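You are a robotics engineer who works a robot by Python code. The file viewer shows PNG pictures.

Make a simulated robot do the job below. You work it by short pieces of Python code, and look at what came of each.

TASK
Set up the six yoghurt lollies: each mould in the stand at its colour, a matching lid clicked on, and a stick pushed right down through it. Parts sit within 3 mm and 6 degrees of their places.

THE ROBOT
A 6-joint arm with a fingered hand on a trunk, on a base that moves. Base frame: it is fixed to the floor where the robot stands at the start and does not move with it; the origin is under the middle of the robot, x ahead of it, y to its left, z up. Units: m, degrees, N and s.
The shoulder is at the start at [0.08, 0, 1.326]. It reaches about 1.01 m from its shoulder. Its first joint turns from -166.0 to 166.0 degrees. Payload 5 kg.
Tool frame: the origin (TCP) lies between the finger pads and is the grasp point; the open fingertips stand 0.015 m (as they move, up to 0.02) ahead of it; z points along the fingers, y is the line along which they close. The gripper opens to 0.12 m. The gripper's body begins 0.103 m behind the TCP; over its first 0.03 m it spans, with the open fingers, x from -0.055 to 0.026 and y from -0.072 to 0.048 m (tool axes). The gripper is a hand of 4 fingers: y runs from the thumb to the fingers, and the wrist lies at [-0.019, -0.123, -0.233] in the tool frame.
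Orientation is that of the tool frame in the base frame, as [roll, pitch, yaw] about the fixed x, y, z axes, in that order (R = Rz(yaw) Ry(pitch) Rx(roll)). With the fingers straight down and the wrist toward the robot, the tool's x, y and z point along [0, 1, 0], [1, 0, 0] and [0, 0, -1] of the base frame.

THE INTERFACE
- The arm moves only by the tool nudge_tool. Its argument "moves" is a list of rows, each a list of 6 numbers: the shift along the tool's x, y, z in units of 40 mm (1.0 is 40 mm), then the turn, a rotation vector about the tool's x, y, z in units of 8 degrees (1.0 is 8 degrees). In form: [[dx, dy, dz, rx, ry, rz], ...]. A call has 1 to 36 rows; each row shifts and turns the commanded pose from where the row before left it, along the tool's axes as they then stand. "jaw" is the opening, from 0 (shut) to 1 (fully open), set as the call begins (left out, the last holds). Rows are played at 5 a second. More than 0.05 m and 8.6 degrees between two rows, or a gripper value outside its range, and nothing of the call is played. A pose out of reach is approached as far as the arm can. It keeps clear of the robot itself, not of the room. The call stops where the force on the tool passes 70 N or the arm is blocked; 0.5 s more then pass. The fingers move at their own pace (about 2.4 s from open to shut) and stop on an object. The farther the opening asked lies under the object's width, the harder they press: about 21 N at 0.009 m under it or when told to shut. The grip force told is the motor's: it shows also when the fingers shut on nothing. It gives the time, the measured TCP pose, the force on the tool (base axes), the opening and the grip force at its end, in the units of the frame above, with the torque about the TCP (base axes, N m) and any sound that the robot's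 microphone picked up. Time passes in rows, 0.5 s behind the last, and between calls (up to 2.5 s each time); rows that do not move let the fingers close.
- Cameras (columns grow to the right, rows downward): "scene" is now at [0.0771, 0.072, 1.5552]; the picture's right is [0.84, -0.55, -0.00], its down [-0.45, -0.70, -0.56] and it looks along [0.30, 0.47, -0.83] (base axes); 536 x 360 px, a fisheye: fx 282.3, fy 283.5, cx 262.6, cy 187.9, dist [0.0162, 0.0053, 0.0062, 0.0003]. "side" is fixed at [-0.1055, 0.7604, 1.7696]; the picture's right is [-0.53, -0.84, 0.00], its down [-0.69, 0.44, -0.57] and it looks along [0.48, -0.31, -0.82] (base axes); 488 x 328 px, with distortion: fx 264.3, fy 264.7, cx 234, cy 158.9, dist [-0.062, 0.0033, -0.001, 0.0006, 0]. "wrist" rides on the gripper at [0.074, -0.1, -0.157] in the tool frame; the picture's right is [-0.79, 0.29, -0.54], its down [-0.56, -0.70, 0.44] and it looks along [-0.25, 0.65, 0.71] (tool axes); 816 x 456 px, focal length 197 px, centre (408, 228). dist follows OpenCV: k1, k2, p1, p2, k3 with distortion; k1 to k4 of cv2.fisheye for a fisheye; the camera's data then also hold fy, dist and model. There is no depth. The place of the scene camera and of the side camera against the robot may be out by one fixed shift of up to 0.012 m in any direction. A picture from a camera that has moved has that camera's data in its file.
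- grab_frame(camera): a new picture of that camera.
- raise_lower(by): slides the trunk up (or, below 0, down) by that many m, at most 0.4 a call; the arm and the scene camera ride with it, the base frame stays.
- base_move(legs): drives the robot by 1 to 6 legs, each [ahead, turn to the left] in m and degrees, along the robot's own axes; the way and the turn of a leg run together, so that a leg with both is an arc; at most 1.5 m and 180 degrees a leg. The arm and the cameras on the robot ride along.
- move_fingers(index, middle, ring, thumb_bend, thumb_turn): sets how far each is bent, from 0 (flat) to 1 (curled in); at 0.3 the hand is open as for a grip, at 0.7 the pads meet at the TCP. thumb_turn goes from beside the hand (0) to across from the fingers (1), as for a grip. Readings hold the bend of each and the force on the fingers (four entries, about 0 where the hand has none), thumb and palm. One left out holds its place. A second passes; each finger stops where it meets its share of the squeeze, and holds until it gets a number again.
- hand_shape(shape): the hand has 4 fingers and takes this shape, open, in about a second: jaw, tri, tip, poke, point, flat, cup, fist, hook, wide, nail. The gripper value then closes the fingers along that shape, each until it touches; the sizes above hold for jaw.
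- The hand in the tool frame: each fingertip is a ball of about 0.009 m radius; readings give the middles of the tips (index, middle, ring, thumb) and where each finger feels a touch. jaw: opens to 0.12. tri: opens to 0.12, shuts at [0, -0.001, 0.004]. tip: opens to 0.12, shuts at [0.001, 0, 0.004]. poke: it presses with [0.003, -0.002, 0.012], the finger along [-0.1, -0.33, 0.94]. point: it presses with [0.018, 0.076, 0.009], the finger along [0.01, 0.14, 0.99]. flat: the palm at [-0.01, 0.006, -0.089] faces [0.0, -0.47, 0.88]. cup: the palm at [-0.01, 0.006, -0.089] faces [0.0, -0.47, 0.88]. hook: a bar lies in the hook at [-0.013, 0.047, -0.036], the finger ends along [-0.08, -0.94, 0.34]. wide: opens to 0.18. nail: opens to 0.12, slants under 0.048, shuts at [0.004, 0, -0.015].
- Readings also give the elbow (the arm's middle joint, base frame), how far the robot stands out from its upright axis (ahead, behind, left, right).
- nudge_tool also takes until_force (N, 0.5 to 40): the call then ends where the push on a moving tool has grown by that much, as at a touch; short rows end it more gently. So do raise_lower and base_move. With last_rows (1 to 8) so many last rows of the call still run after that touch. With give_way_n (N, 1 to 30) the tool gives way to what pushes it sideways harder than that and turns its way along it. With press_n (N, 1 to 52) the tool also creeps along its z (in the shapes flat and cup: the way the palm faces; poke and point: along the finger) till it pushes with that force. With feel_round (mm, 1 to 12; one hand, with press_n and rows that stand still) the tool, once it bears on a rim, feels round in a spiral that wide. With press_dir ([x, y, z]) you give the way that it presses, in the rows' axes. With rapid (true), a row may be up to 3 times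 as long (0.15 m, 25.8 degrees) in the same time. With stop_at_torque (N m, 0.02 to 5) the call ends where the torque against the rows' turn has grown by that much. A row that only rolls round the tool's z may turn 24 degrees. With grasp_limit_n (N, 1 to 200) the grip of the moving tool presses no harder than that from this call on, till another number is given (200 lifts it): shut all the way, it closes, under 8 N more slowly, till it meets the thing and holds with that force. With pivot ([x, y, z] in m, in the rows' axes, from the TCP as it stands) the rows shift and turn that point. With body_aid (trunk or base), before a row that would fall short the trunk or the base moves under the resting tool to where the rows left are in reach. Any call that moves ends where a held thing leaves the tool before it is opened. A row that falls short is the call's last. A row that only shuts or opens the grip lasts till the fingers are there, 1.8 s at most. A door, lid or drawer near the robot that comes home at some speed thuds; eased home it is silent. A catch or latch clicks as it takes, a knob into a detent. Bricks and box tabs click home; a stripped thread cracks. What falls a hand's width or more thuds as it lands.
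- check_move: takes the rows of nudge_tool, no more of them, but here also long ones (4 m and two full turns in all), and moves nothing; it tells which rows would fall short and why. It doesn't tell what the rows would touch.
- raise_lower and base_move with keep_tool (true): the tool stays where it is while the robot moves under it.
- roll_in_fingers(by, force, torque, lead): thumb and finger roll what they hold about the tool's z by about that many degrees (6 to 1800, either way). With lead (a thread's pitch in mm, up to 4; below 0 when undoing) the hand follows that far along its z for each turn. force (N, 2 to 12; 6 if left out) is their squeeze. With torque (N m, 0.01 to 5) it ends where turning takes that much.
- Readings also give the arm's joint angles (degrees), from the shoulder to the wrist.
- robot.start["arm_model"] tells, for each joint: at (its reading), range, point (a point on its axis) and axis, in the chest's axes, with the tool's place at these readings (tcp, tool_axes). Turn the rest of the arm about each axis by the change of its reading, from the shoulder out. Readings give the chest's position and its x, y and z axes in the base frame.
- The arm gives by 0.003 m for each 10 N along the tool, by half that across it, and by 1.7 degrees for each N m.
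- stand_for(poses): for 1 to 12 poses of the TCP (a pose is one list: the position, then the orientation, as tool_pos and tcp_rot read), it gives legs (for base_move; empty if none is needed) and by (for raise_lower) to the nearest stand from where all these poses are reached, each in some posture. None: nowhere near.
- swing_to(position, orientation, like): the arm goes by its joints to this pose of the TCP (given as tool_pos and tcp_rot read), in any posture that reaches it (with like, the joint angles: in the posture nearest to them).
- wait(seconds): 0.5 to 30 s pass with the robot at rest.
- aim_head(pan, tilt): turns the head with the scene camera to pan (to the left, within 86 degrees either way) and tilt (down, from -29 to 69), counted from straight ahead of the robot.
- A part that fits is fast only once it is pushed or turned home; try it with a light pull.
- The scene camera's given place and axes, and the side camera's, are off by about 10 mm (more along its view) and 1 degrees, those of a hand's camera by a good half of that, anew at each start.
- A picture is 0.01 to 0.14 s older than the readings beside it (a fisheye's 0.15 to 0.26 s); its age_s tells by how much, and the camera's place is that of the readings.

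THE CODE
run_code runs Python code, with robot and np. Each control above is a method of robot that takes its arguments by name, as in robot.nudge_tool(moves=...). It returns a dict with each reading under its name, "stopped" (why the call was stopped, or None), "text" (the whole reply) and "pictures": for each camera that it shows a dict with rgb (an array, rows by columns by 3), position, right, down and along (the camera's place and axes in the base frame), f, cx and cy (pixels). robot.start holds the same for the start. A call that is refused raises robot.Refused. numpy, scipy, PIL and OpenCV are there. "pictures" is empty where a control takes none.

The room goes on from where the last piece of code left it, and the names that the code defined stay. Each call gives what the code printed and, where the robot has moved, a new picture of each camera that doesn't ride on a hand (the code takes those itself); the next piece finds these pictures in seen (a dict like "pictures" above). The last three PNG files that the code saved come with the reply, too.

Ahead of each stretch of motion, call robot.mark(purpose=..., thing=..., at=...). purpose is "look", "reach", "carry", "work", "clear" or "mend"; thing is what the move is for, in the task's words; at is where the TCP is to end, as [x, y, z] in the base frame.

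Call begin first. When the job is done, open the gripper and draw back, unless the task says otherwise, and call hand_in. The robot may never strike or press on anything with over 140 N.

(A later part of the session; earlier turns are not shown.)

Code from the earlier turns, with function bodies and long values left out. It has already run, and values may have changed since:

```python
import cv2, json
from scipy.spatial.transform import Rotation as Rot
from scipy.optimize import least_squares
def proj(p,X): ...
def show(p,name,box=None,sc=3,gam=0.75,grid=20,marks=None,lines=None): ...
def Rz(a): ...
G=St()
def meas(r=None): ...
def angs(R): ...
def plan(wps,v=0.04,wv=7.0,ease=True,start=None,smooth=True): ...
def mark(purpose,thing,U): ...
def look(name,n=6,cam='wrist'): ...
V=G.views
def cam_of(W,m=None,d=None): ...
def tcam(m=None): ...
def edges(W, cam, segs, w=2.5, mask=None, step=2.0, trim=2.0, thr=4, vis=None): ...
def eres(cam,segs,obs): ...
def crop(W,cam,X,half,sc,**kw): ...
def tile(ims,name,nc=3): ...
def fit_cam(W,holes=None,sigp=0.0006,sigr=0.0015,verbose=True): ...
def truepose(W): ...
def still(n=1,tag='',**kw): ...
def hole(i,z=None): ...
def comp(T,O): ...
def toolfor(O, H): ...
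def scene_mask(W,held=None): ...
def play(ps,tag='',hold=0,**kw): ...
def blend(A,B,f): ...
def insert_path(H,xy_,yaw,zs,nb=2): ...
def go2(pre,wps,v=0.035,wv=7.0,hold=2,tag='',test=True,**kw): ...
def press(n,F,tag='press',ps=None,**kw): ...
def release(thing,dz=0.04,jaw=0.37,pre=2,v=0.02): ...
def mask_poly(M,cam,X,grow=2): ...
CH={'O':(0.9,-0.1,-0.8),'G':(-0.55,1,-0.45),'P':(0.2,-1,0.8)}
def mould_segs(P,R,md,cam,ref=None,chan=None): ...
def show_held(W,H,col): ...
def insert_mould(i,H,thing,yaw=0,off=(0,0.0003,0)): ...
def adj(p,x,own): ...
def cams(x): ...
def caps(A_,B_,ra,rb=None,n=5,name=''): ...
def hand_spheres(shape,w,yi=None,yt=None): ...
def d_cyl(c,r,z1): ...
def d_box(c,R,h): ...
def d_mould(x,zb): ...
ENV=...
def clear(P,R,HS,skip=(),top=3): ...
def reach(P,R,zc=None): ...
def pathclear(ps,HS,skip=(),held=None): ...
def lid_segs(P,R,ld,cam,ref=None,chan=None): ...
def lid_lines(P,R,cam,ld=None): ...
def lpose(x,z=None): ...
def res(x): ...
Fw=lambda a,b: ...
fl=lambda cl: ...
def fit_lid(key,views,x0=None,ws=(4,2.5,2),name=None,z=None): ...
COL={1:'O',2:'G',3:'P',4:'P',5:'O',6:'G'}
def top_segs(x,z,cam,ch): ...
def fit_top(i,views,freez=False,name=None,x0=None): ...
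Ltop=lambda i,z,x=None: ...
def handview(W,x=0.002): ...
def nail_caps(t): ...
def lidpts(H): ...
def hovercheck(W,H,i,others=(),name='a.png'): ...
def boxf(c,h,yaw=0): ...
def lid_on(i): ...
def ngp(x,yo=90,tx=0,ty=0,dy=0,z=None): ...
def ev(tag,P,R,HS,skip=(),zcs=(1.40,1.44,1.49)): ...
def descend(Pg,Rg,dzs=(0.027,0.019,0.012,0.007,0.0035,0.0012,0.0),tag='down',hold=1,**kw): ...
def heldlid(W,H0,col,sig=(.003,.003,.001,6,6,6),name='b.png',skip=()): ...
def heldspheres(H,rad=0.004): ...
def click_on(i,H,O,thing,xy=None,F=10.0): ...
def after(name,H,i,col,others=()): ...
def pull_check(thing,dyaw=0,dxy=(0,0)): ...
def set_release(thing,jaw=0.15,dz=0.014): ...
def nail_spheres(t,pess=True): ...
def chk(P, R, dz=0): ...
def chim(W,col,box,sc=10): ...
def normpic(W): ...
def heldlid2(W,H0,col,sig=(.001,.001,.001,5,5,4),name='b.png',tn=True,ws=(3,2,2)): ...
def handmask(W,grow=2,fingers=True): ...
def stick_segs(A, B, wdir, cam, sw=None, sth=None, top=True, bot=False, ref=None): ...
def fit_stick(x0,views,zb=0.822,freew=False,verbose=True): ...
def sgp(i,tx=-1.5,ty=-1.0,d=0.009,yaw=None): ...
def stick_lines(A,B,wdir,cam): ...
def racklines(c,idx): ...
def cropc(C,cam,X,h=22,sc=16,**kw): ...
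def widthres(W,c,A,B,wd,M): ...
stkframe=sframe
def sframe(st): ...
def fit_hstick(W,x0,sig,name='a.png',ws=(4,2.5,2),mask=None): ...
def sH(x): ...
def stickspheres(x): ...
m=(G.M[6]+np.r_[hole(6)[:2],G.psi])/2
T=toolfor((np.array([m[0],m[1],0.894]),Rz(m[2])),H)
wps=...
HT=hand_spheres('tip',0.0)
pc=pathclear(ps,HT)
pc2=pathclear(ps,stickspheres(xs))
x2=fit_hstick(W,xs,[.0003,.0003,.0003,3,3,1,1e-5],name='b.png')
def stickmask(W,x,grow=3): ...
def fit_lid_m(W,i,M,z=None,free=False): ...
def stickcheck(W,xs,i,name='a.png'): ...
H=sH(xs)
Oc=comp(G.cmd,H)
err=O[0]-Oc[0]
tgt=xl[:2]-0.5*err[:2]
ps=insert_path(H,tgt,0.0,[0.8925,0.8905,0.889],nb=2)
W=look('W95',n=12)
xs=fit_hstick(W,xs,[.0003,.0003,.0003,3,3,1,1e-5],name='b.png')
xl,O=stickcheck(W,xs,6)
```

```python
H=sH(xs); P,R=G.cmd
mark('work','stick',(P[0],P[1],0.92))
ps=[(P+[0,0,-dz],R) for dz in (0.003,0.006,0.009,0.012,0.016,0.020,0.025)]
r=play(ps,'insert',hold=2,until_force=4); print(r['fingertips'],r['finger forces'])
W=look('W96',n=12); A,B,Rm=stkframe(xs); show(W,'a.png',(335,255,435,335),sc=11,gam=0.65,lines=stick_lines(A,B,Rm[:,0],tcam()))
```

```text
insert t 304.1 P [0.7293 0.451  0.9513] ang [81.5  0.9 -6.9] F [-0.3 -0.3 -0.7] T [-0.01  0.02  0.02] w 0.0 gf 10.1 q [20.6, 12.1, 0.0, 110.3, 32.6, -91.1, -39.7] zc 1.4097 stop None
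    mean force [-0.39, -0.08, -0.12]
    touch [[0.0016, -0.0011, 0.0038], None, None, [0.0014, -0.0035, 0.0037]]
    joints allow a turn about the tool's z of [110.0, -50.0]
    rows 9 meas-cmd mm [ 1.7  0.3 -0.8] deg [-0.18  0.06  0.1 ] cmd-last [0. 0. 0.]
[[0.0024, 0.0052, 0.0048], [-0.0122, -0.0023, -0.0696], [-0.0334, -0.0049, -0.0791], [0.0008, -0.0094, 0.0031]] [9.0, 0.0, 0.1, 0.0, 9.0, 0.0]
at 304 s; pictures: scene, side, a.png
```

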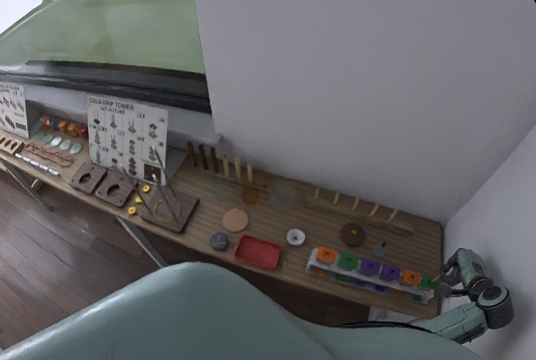

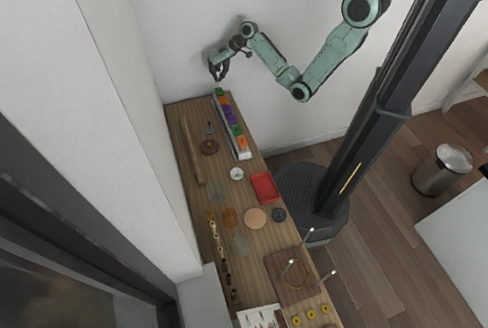

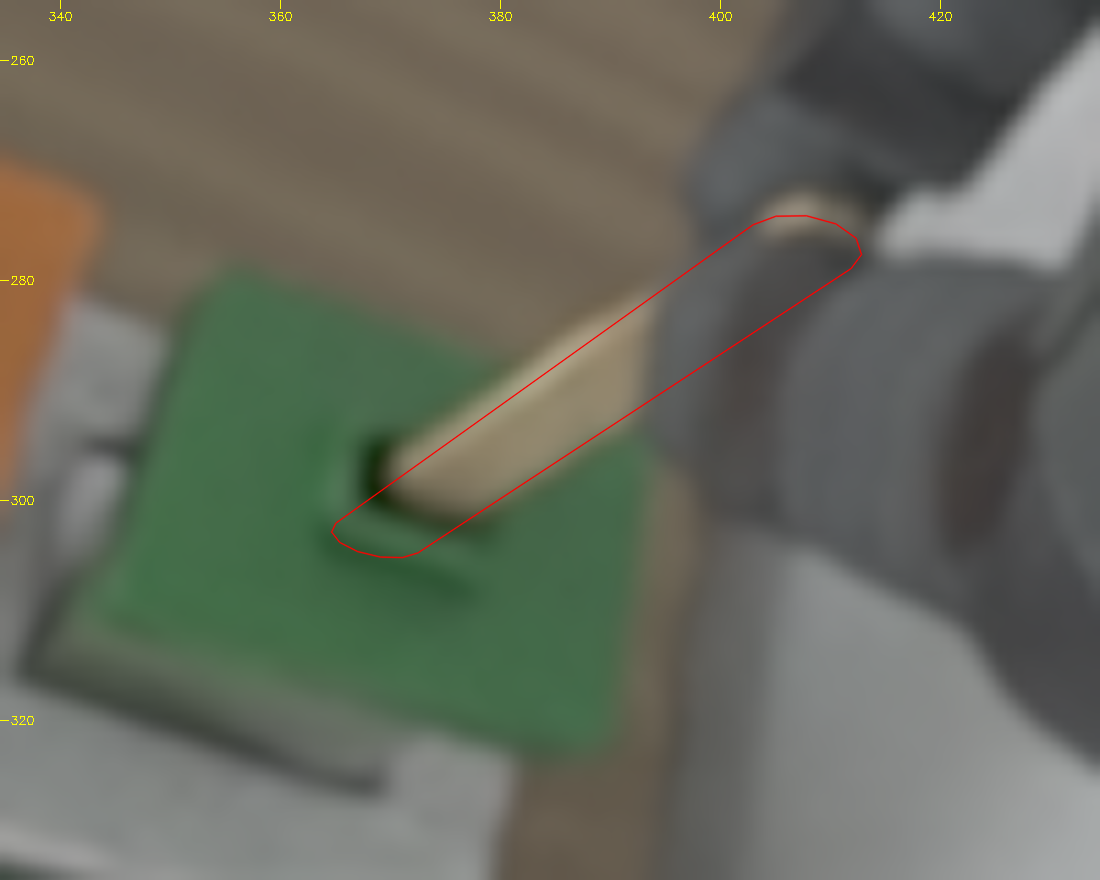

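```python
P,R=G.cmd
zs=np.arange(P[2]-0.005,0.9035,-0.004); ps=[(np.array([P[0]-min(0.0018,0.0006*(k+1)),P[1]-min(0.0006,0.0002*(k+1)),z]),R) for k,z in enumerate(zs)]
r=play(ps,'insert',hold=0,until_force=4); print(r['fingertips'],r['finger forces'])
W=look('W97',n=12); show(W,'a.png',(335,255,435,335),sc=11,gam=0.65,lines=stick_lines(A,B,Rm[:,0],tcam()))
print('tip',comp(meas(),H)[0])
```

```text
insert t 306.6 P [0.7271 0.4504 0.9187] ang [81.5  0.9 -6.9] F [-1.2  0.   0.6] T [-0.01 -0.02 -0.02] w 0.0 gf 9.8 q [20.6, 10.1, 0.0, 107.1, 32.7, -86.7, -42.5] zc 1.4096 stop stopped in row 10: the force on the tool changed by as much as was asked; the commanded pose now lies on the row's line, as far along as the tool got
    touch [[0.0013, 0.0007, 0.0037], None, None, [0.0027, -0.0023, 0.0045]]
    joints allow a turn about the tool's z of [120.0, -60.0]
    stopped in row 10 the force on the tool changed by as much as was asked; the commanded pose now lies on the row's line, as far along as the tool got
    rows 11 meas-cmd mm [ 0.6  0.5 -0.6] deg [-0.19  0.07  0.1 ] cmd-last [ 0.6 -0.3 12.2]
[[0.0033, 0.0058, 0.0051], [-0.0122, -0.0023, -0.0696], [-0.0334, -0.0049, -0.0791], [0.0008, -0.0094, 0.0031]] [9.4, 0.0, 0.0, 0.1, 9.5, 0.0]
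tip [0.726  0.4483 0.8306]
at 307 s; pictures: scene, side, a.png
```

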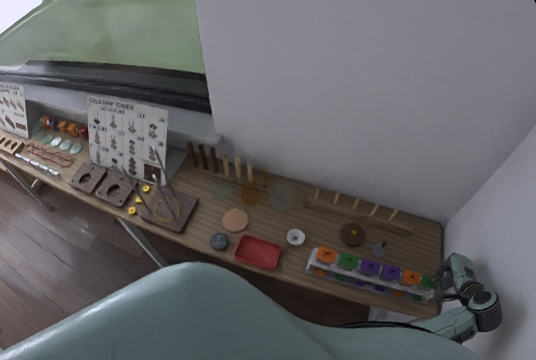

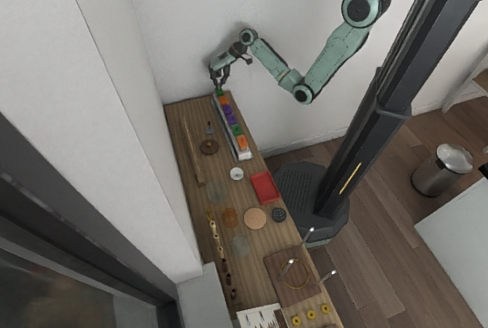

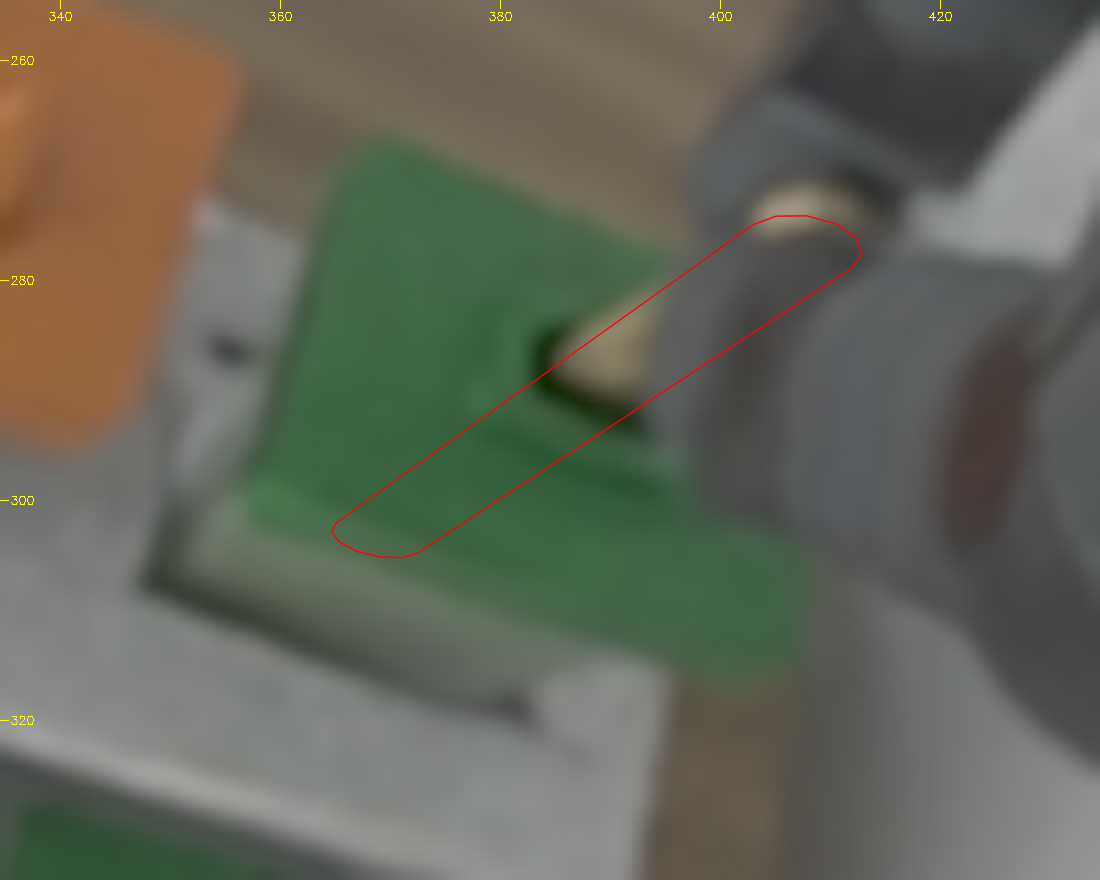

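```python
r=press(6,7.0,'press7')
W=look('W98',n=12); tile([show(V[n],None,(365,255,435,315),sc=11,gam=0.65) for n in ('W97','W98')],'a.png',2)
print('tip',comp(meas(),H)[0])
```

```text
press7 t 308.1 P [0.7266 0.4492 0.9188] ang [81.5  0.9 -7.2] F [ 0.6 -1.   6.4] T [-0.    0.01 -0.02] w 0.0 gf 9.8 q [20.6, 9.8, 0.0, 107.1, 32.8, -86.2, -42.7] zc 1.4083 stop None
    mean force [-0.24, 0.04, 5.34]
    touch [[0.0025, 0.0002, 0.0043], None, None, [0.002, -0.002, 0.0041]]
    joints allow a turn about the tool's z of [120.0, -60.0]
    rows 6 meas-cmd mm [ 0.  -0.1  3.5] deg [0.1  0.03 0.1 ] cmd-last [ 0.1 -0.6 -4. ]
     [[0.0033, 0.0058, 0.0051], [-0.0122, -0.0023, -0.0696], [-0.0334, -0.0049, -0.0791], [0.0008, -0.0094, 0.0031]] [[0.0025, 0.0002, 0.0043], None, None, [0.002, -0.002, 0.0041]] [10.1, 0.0, 0.0, 0.0, 10.5, 0.1]
tip [0.7256 0.4476 0.8307]
at 308 s; pictures: scene, side, a.png
```

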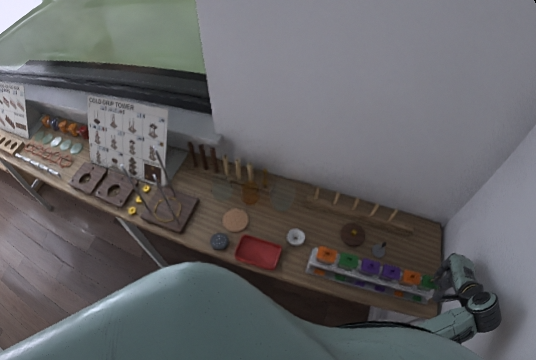

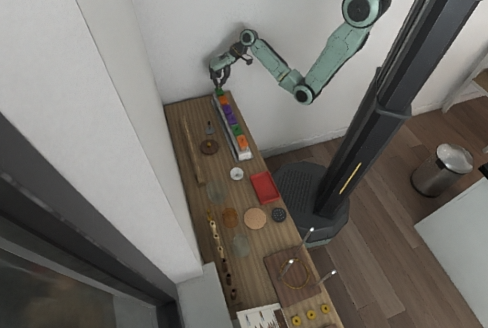

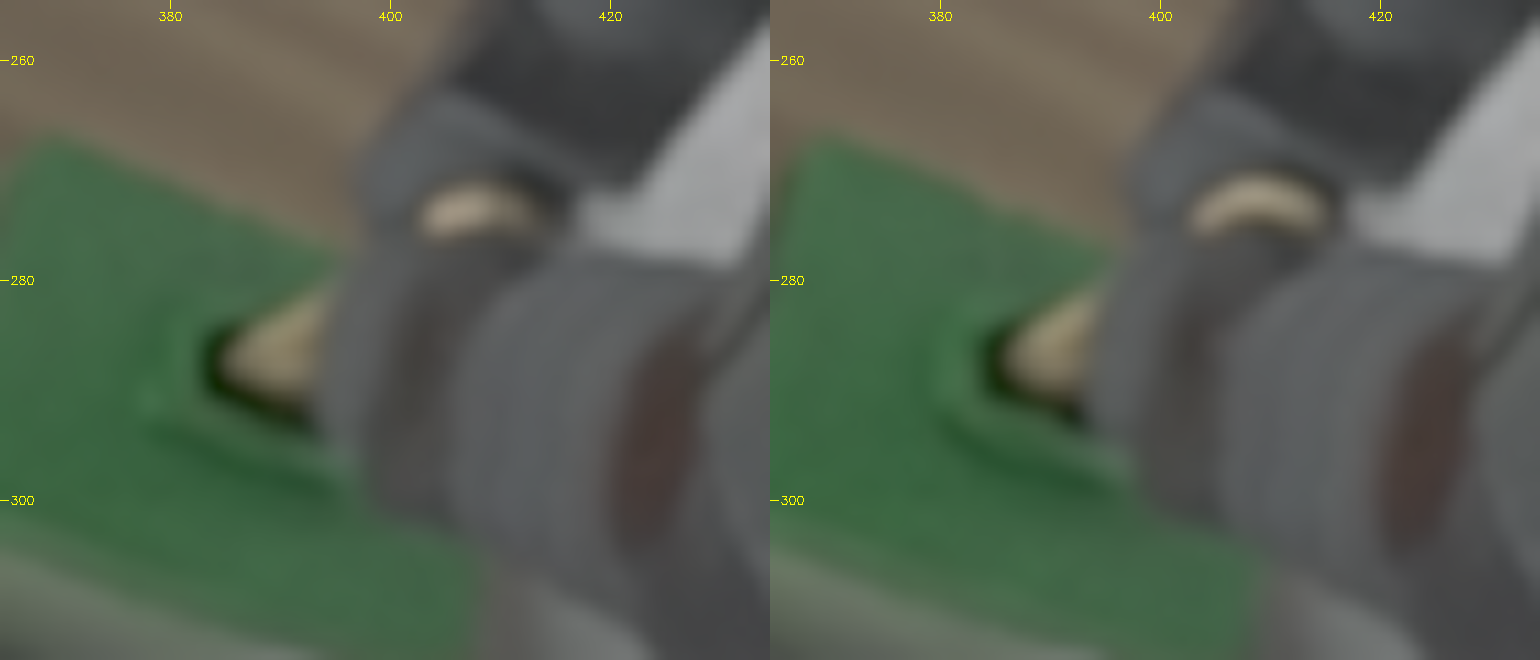

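```python
ims=[]
for n,i in (('W39',4),('W40',4),('W41',4),('W43',4),('W44',4),('W46',4),('W33',4),('W36',4)):
    W=V[n]; c=cam_of(W); X=np.r_[0.5881,0.4477,0.8715]; Wb=dict(W); Wb['f32']=W['f32']*1.8
    L=[proj(c,np.array([[X[0]+a,X[1]+b,z] for a,b in ((-.0055,-.0016),(.0055,-.0016),(.0055,.0016),(-.0055,.0016),(-.0055,-.0016))])) for z in (0.8305,)]
    ims.append(crop(Wb,c,X,(32,24),7,gam=0.45,grid=0)); ims.append(crop(Wb,c,X,(32,24),7,gam=0.45,grid=0,lines=L)); print(n,c['position'])
tile(ims,'a.png',4)
```

```text
W39 [0.5864 0.4432 1.0018]
W40 [0.5849 0.4434 0.9908]
W41 [0.59   0.4437 0.9442]
W43 [0.5907 0.4503 0.9446]
W44 [0.589  0.4476 0.9449]
W46 [0.5888 0.4473 0.9614]
W33 [0.5792 0.4517 0.955 ]
W36 [0.5792 0.4566 0.9779]
at 308 s; pictures: a.png
```

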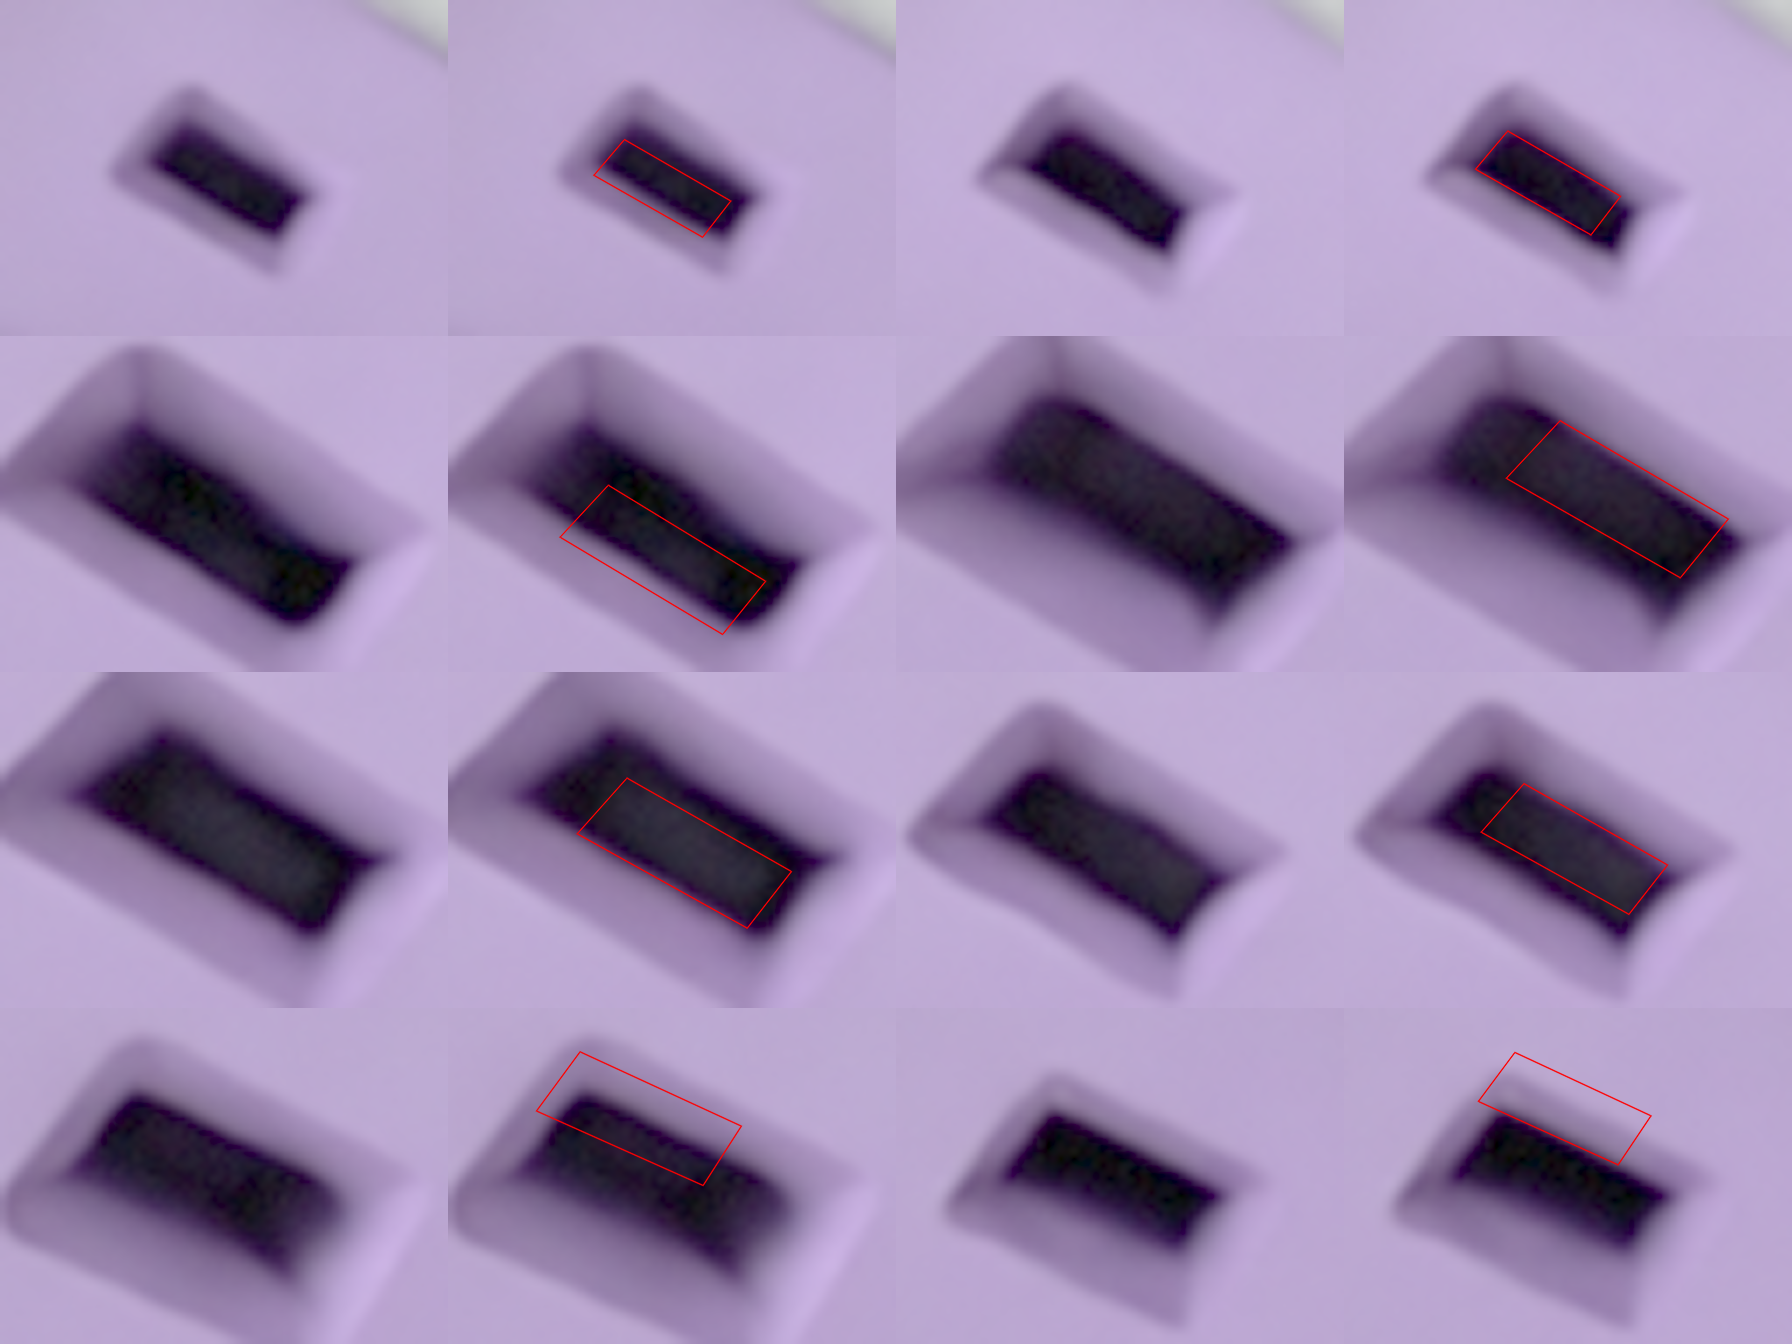

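```python
r=press(7,14.0,'press14',grasp_limit_n=18)
W=look('W99',n=12); tile([show(V[n],None,(365,255,435,315),sc=11,gam=0.65) for n in ('W98','W99')],'a.png',2)
print('tip',comp(meas(),H)[0])
```

```text
press14 t 309.6 P [0.7259 0.4493 0.9159] ang [81.5  0.7 -7.4] F [-3.2 -1.5 13.5] T [ 0.02  0.01 -0.03] w 0.0 gf 18.0 q [20.6, 9.6, 0.0, 106.6, 33.0, -85.6, -43.1] zc 1.4084 stop None
    mean force [-2.07, -1.31, 10.96]
    touch [[0.0018, 0.0007, 0.0045], None, None, [0.0013, -0.0007, 0.0029]]
    joints allow a turn about the tool's z of [130.0, -60.0]
    rows 7 meas-cmd mm [-0.9 -0.3  7.4] deg [ 0.27 -0.18  0.09] cmd-last [ 0.2  0.3 -6.8]
     [[0.0033, 0.0058, 0.0051], [-0.0122, -0.0023, -0.0696], [-0.0334, -0.0049, -0.0791], [-0.0007, -0.0086, 0.0022]] [[0.0018, 0.0007, 0.0045], None, None, [0.0013, -0.0007, 0.0029]] [20.1, 0.0, 0.1, 0.1, 22.1, 0.0]
tip [0.7253 0.4479 0.8278]
at 310 s; pictures: scene, side, a.png
```

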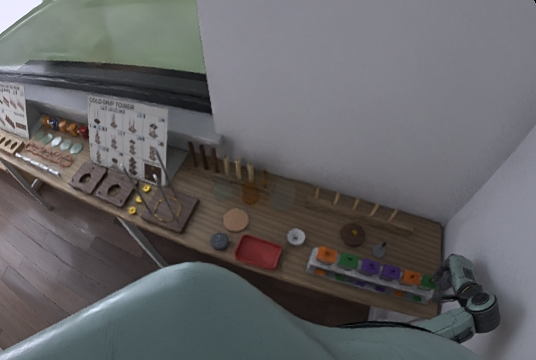

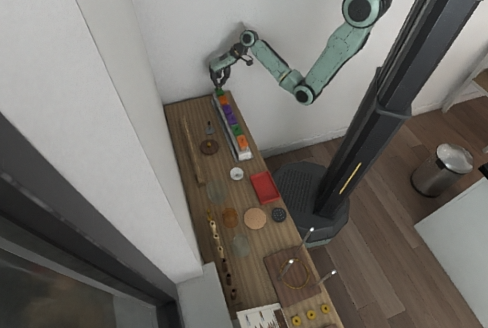

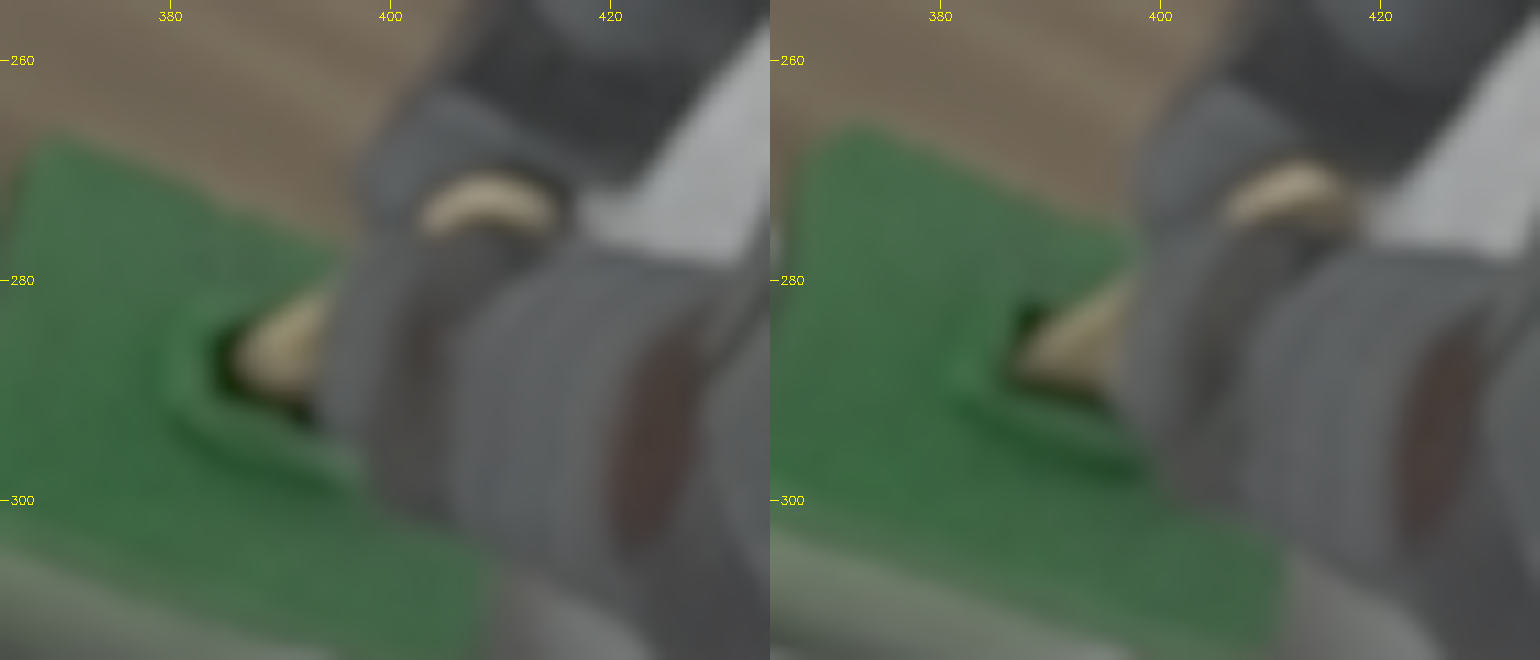

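```python
P,R=G.cmd
r=play([(P+[-0.0003,0,0.004],R),(np.array([P[0]-0.0006,P[1],0.9158]),R)],'ease',hold=2,grasp_limit_n=5); print(r['fingertips'],r['finger forces'])
W=look('W100',n=12); tile([show(V[n],None,(365,255,435,315),sc=11,gam=0.65) for n in ('W97','W100')],'a.png',2)
```

```text
ease t 310.9 P [0.7276 0.4506 0.9159] ang [81.6  0.8 -7.1] F [ 0.  -0.9  1.3] T [-0.04  0.02  0.01] w 0.0 gf 5.3 q [20.5, 9.8, 0.0, 106.9, 32.7, -86.2, -42.7] zc 1.4091 stop None
    mean force [-0.31, -0.17, 1.61]
    touch [[0.0021, -0.0012, 0.0042], None, None, [0.0022, -0.0031, 0.0044]]
    joints allow a turn about the tool's z of [120.0, -60.0]
    rows 4 meas-cmd mm [1.4 1.  0.1] deg [-0.01 -0.04  0.2 ] cmd-last [0. 0. 0.]
[[0.0029, 0.0053, 0.0053], [-0.0122, -0.0023, -0.0696], [-0.0334, -0.0049, -0.0791], [0.0003, -0.0108, 0.0026]] [5.4, 0.0, 0.1, 0.1, 5.6, 0.0]
at 311 s; pictures: scene, side, a.png
```

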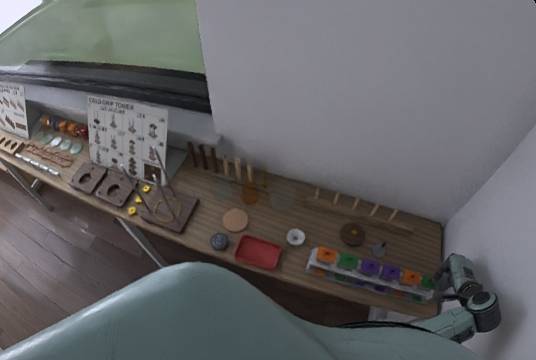

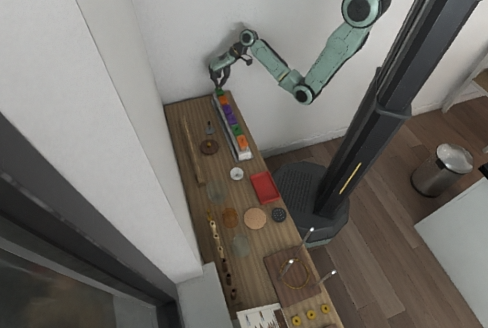

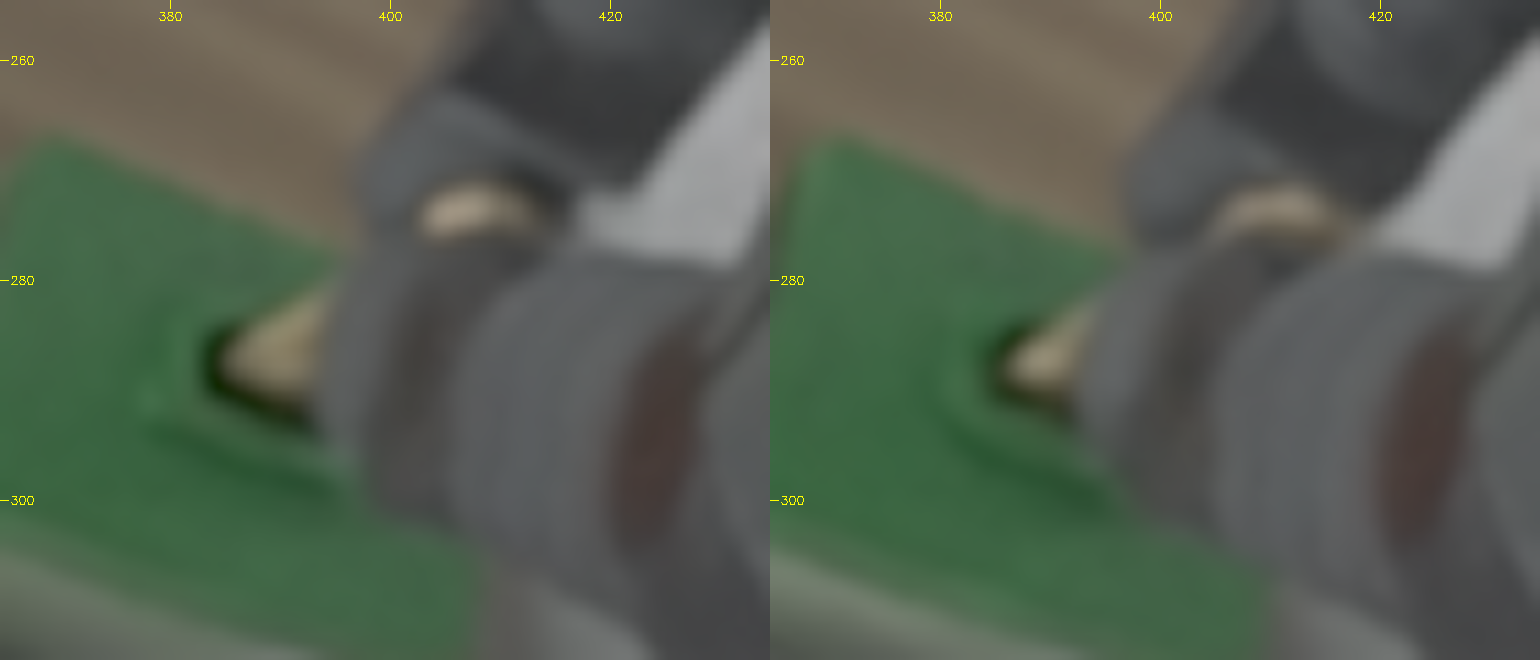

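```python
P,R=G.cmd; z0=P[2]
mark('work','stick',P+[0,0,0.0045])
r=play([(P+[-0.0003,-0.0003,0.002],R),(P+[-0.0005,-0.0005,0.0045],R)],'pull',hold=5); print(r['fingertips'],r['finger forces'])
W=look('W101',n=12); tile([show(V[n],None,(340,250,435,325),sc=9,gam=0.65) for n in ('W100','W101')],'a.png',2)
M=stickmask(W,xs); scene_mask(W); W['mask']=np.maximum(W['mask'],M); fit_cam(W); print(fit_lid_m(W,6,M)[0])
W=V['W100']; scene_mask(W); W['mask']=np.maximum(W['mask'],M); fit_cam(W); print(fit_lid_m(W,6,M)[0])
```

```text
pull t 312.4 P [0.7254 0.4499 0.9203] ang [81.6  0.8 -7.1] F [ 0.6 -0.6  0.6] T [0.02 0.01 0.02] w 0.0 gf 5.1 q [20.5, 9.8, 0.0, 107.6, 32.7, -86.7, -42.4] zc 1.4092 stop None
    mean force [-0.04, 0.17, -0.09]
    touch [[0.0025, -0.0009, 0.0042], None, None, [0.0023, -0.0028, 0.0043]]
    joints allow a turn about the tool's z of [120.0, -60.0]
    rows 7 meas-cmd mm [-0.3  0.8  0. ] deg [-0.01 -0.04  0.2 ] cmd-last [0. 0. 0.]
[[0.0035, 0.0056, 0.0049], [-0.0119, -0.0032, -0.0686], [-0.0329, -0.0056, -0.076], [0.0003, -0.0108, 0.0026]] [5.2, 0.1, 0.0, 0.0, 5.1, 0.0]
cam fit n 217 rms 0.18 d [-0.  -0.6  0.1 -0.7  0.5 -0.7]
[0.726  0.4471 0.0503 0.8822]
cam fit n 219 rms 0.21 d [-1.2 -0.8  0.  -0.7  1.3 -0.4]
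[0.7264 0.4471 0.132  0.8822]
at 312 s; pictures: scene, side, a.png
```

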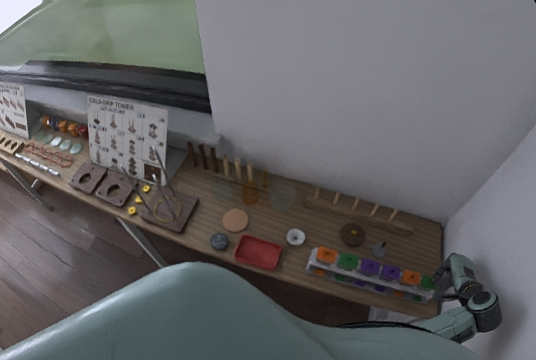

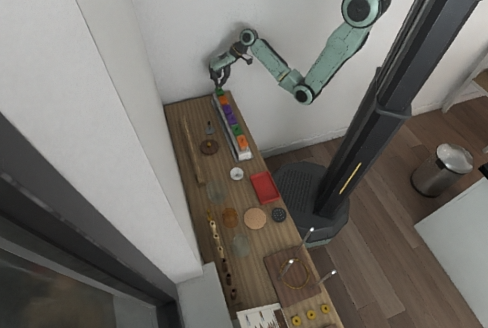

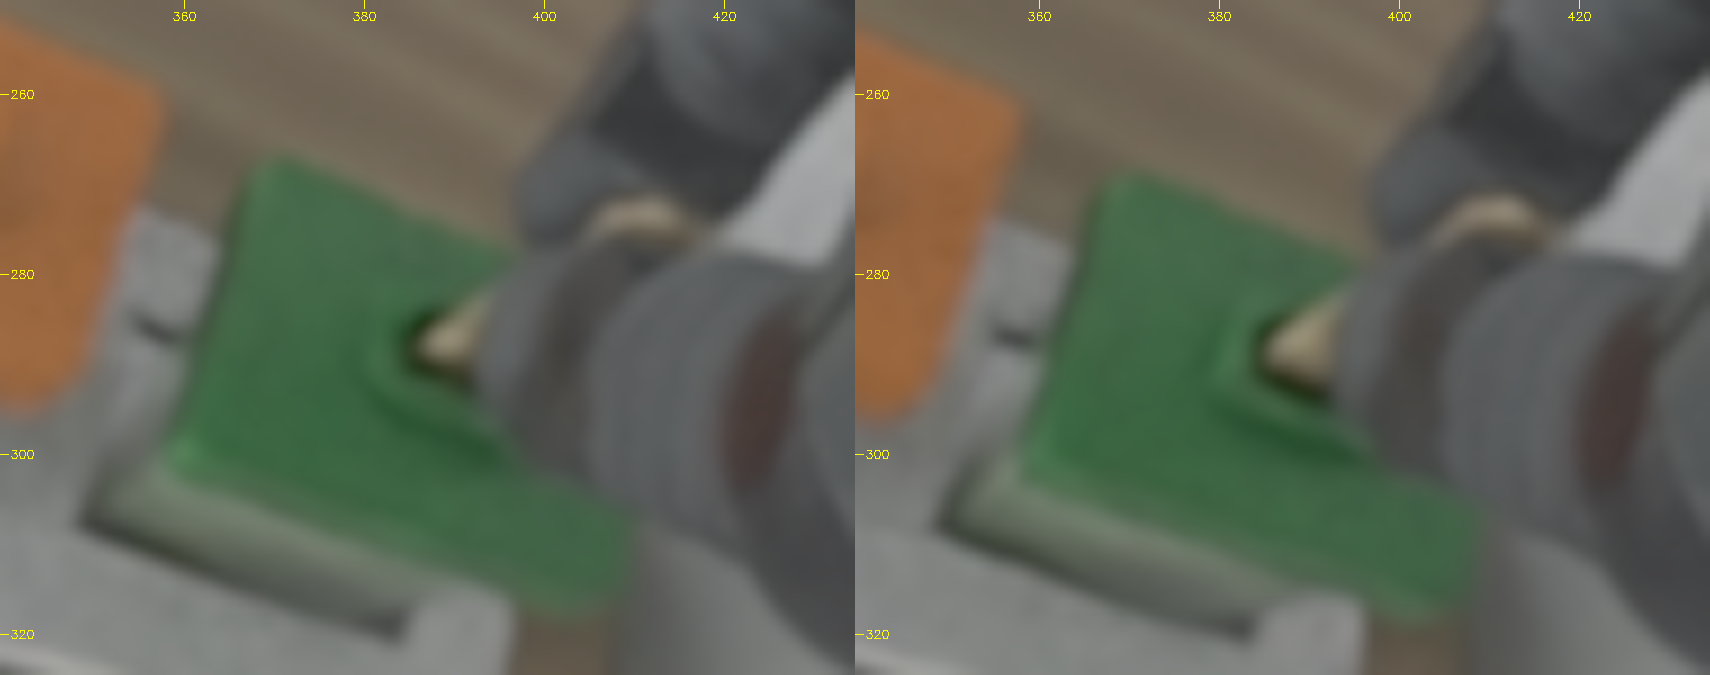

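```python
P,R=G.cmd
mark('work','stick',(P[0],P[1],0.915))
r=play([(P+[-0.0003,0,-0.003],R),(P+[-0.0006,0,-0.0055],R),(P+[-0.0006,0,-0.007],R)],'push',hold=1); print(r['fingertips'],r['finger forces'])
P,R=G.cmd; mark('clear','stick',P+[0,0,0.034])
go2(2,[(P+[0,0.0005,0.034],R)],v=0.014,hold=0,jaw=0.14,tag='release')
W=look('W102',n=12); c=cam_of(W); scene_mask(W); fit_cam(W); c=cam_of(W)
m=np.array([0.7252,0.4472]); show(W,'a.png',(330,240,440,335),sc=10,gam=0.65,lines=stick_lines(np.r_[m,0.924],np.r_[m,0.88],Rz(0)[:,0],c))
```

```text
push t 313.4 P [0.725  0.4493 0.9144] ang [81.4  0.9 -7.2] F [-1.3 -0.   3.6] T [-0.    0.01  0.01] w 0.0 gf 4.8 q [20.5, 9.5, 0.0, 107.0, 32.8, -85.8, -42.9] zc 1.4092 stop None
    touch [[0.0023, -0.0013, 0.0036], None, None, [0.0017, -0.0028, 0.0041]]
    joints allow a turn about the tool's z of [120.0, -60.0]
    rows 4 meas-cmd mm [-0.1  0.2  1.1] deg [ 0.1   0.05 -0.01] cmd-last [0. 0. 0.]
[[0.0035, 0.0056, 0.0049], [-0.0119, -0.0032, -0.0686], [-0.0329, -0.0056, -0.076], [0.0003, -0.0108, 0.0026]] [5.6, 0.0, 0.1, 0.0, 6.0, 0.0]
release t 316.7 P [0.7245 0.4494 0.9455] ang [81.5  0.9 -7. ] F [0.1 0.1 0.3] T [-0.01  0.03  0.01] w 0.0174 gf 0.0 q [20.4, 11.1, 0.0, 110.7, 32.6, -90.4, -39.9] zc 1.4092 stop None
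    joints allow a turn about the tool's z of [120.0, -50.0]
    rows 7 meas-cmd mm [-0.6 -0.1 -1.8] deg [-0.1   0.08  0.1 ] cmd-last [0. 0. 0.]
cam fit n 143 rms 0.24 d [ 0.5 -0.7  0.7 -0.6  0.6  0.5]
at 317 s; pictures: scene, side, a.png
```

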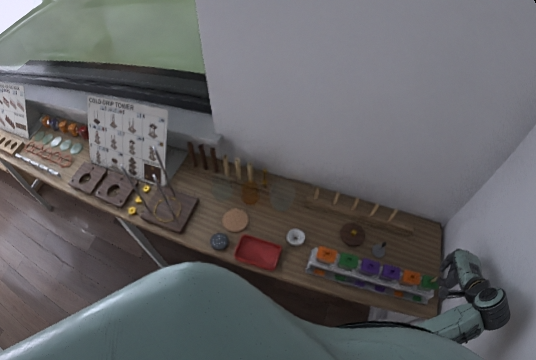

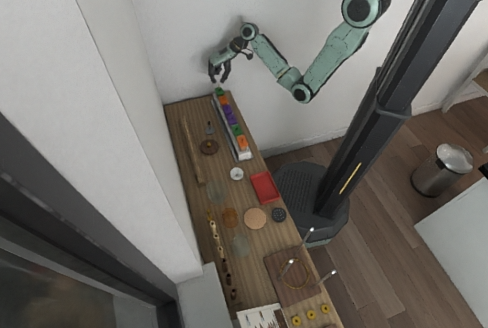

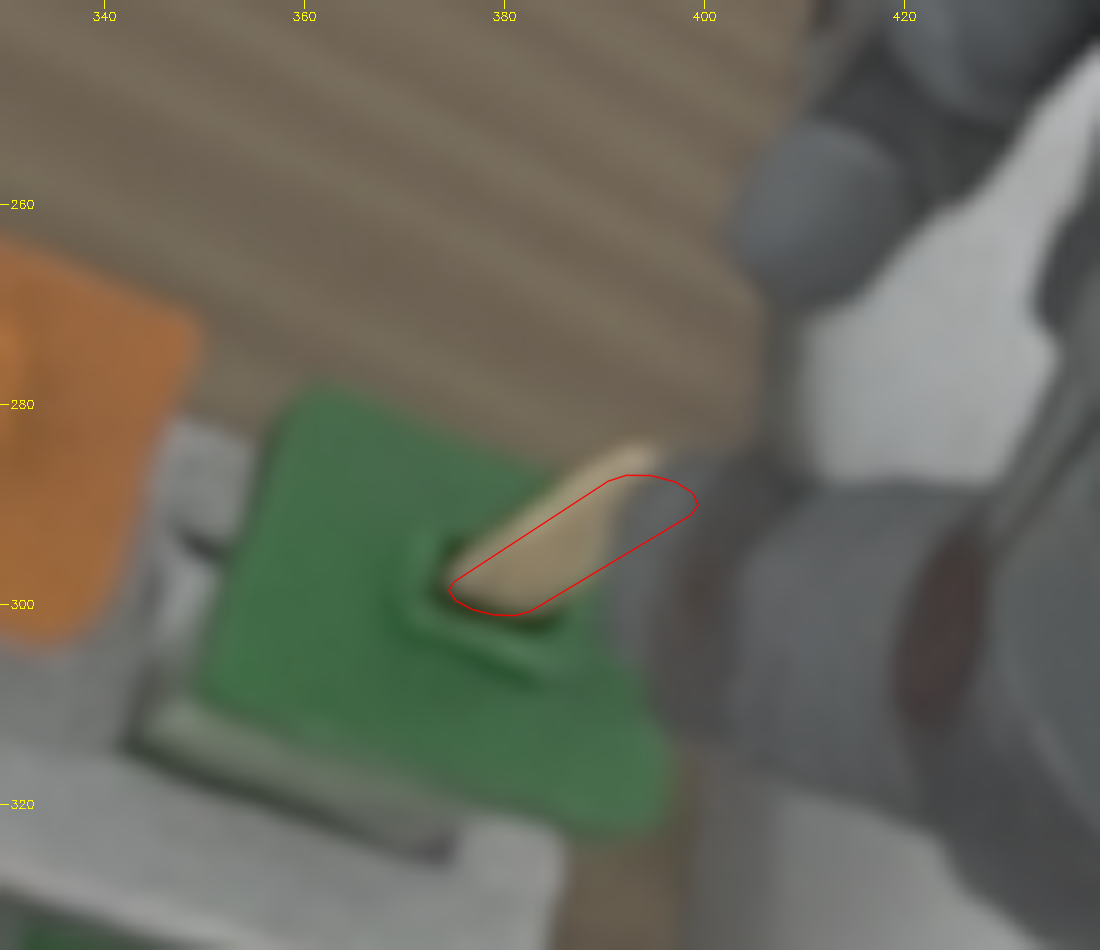

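```python
def stick_in(i):
    c_=hole(i); ENV['s_in%d'%i]=boxf([c_[0],c_[1],0.905],[.0065,.003,.0215],G.psi)
stick_in(6)
TPN=np.array([0.0018,-0.0015,0.004])
def check_rack(W,i):
    x=fit_stick(G.S[i],[k for k in V if V[k] is W],verbose=False); c=cam_of(W); a=proj(c,x[:3])[0]; b=proj(c,G.S[i][:3])[0]
    print('stick',i,'top moved px',np.round(a-b,2)); return np.linalg.norm(a-b)
d=check_rack(W,5); show(W,'b.png',(200,100,460,260),sc=4,gam=0.65,lines=racklines(cam_of(W),(3,4,5))); assert d<1.5
def grab_stick(i):
    Pg,Rg=sgp(i,tx=-6.0,ty=-0.8,yaw=81.0); P,R=G.cmd
    mark('reach','stick',Pg)
    wps=[(P+[-0.006,0.012,0.014],R),(0.5*(P+Pg)*[1,1,0]+[0,0,0.957],Rg),(Pg+[0.005,-0.008,0.042],Rg),(Pg+[0,-0.0003,0.022],Rg)]
    ps,_=plan(wps,0.03); HT=hand_spheres('tip',0.018); pc=pathclear(ps,HT); print(pc); assert pc[0][0]>3
    go2(0,wps,v=0.03,hold=0,tag='reach')
    descend(Pg,Rg,dzs=(0.016,0.009,0.003,0.0),hold=0)
    r=still(5,'pinch',jaw=0.0,grasp_limit_n=9); return r
r=grab_stick(5)
W=look('W103',n=10); c=cam_of(W); show(W,'a.png',(330,225,460,330),sc=8,gam=0.65,lines=racklines(c,(4,5)))
```

```text
stick 5 top moved px [-0.44  0.06]
[(11.5, 'stick5', 'index', 11), (15.1, 's_in6', 'thumb', 0), (29.2, 'wallB', 'index', 11), (48.6, 'wallR', 'palm', 0), (54.3, 'col6', 'thumb', 0)]
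reach t 319.4 P [0.5805 0.6602 0.9103] ang [81.  -0.8 -5.8] F [ 0.3 -0.  -0.7] T [ 0.01 -0.01  0.03] w 0.0174 gf 0.0 q [-12.2, 17.5, 0.0, 95.6, 11.2, -71.6, -16.5] zc 1.4092 stop None
    joints allow a turn about the tool's z of [160.0, -120.0]
    rows 12 meas-cmd mm [-0.7 -0.2 -1.1] deg [-0.2   0.03 -0.  ] cmd-last [0. 0. 0.]
down t 320.7 P [0.58   0.6601 0.8893] ang [81.  -0.8 -5.9] F [-0.1  0.2  0.4] T [0.02 0.01 0.01] w 0.0174 gf 0.1 q [-12.3, 16.8, 0.0, 92.9, 11.5, -68.2, -17.2] zc 1.4092 stop None
    joints allow a turn about the tool's z of [150.0, -110.0]
    rows 4 meas-cmd mm [-1.2 -0.5 -0.1] deg [-0.1   0.02 -0.  ] cmd-last [0. 0. 0.]
    [[0.0017, 0.0175, 0.0054], [-0.0108, -0.005, -0.0566], [-0.033, -0.0081, -0.0658], [-0.0006, -0.0197, 0.0037]] [0.0, 0.1, 0.0, 0.0, 0.0, 0.0]
pinch t 323.0 P [0.5801 0.6602 0.8896] ang [81.  -0.8 -5.9] F [-0.1 -0.2 -0.1] T [0.02 0.01 0.  ] w 0.0 gf 9.2 q [-12.3, 16.8, 0.0, 92.9, 11.5, -68.2, -17.2] zc 1.4092 stop None
    mean force [0.19, -0.07, 0.13]
    touch [[0.0025, 0.0003, 0.0042], None, None, [0.0012, -0.0016, 0.0041]]
    joints allow a turn about the tool's z of [150.0, -110.0]
    tips [[0.0037, 0.0059, 0.0052], [-0.0111, -0.0037, -0.0689], [-0.0327, -0.0061, -0.0766], [-0.0002, -0.0093, 0.0029]] ff [7.6, 0.1, 0.0, 0.1, 7.6, 0.0]
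at 323 s; pictures: scene, side, b.png, a.png
```

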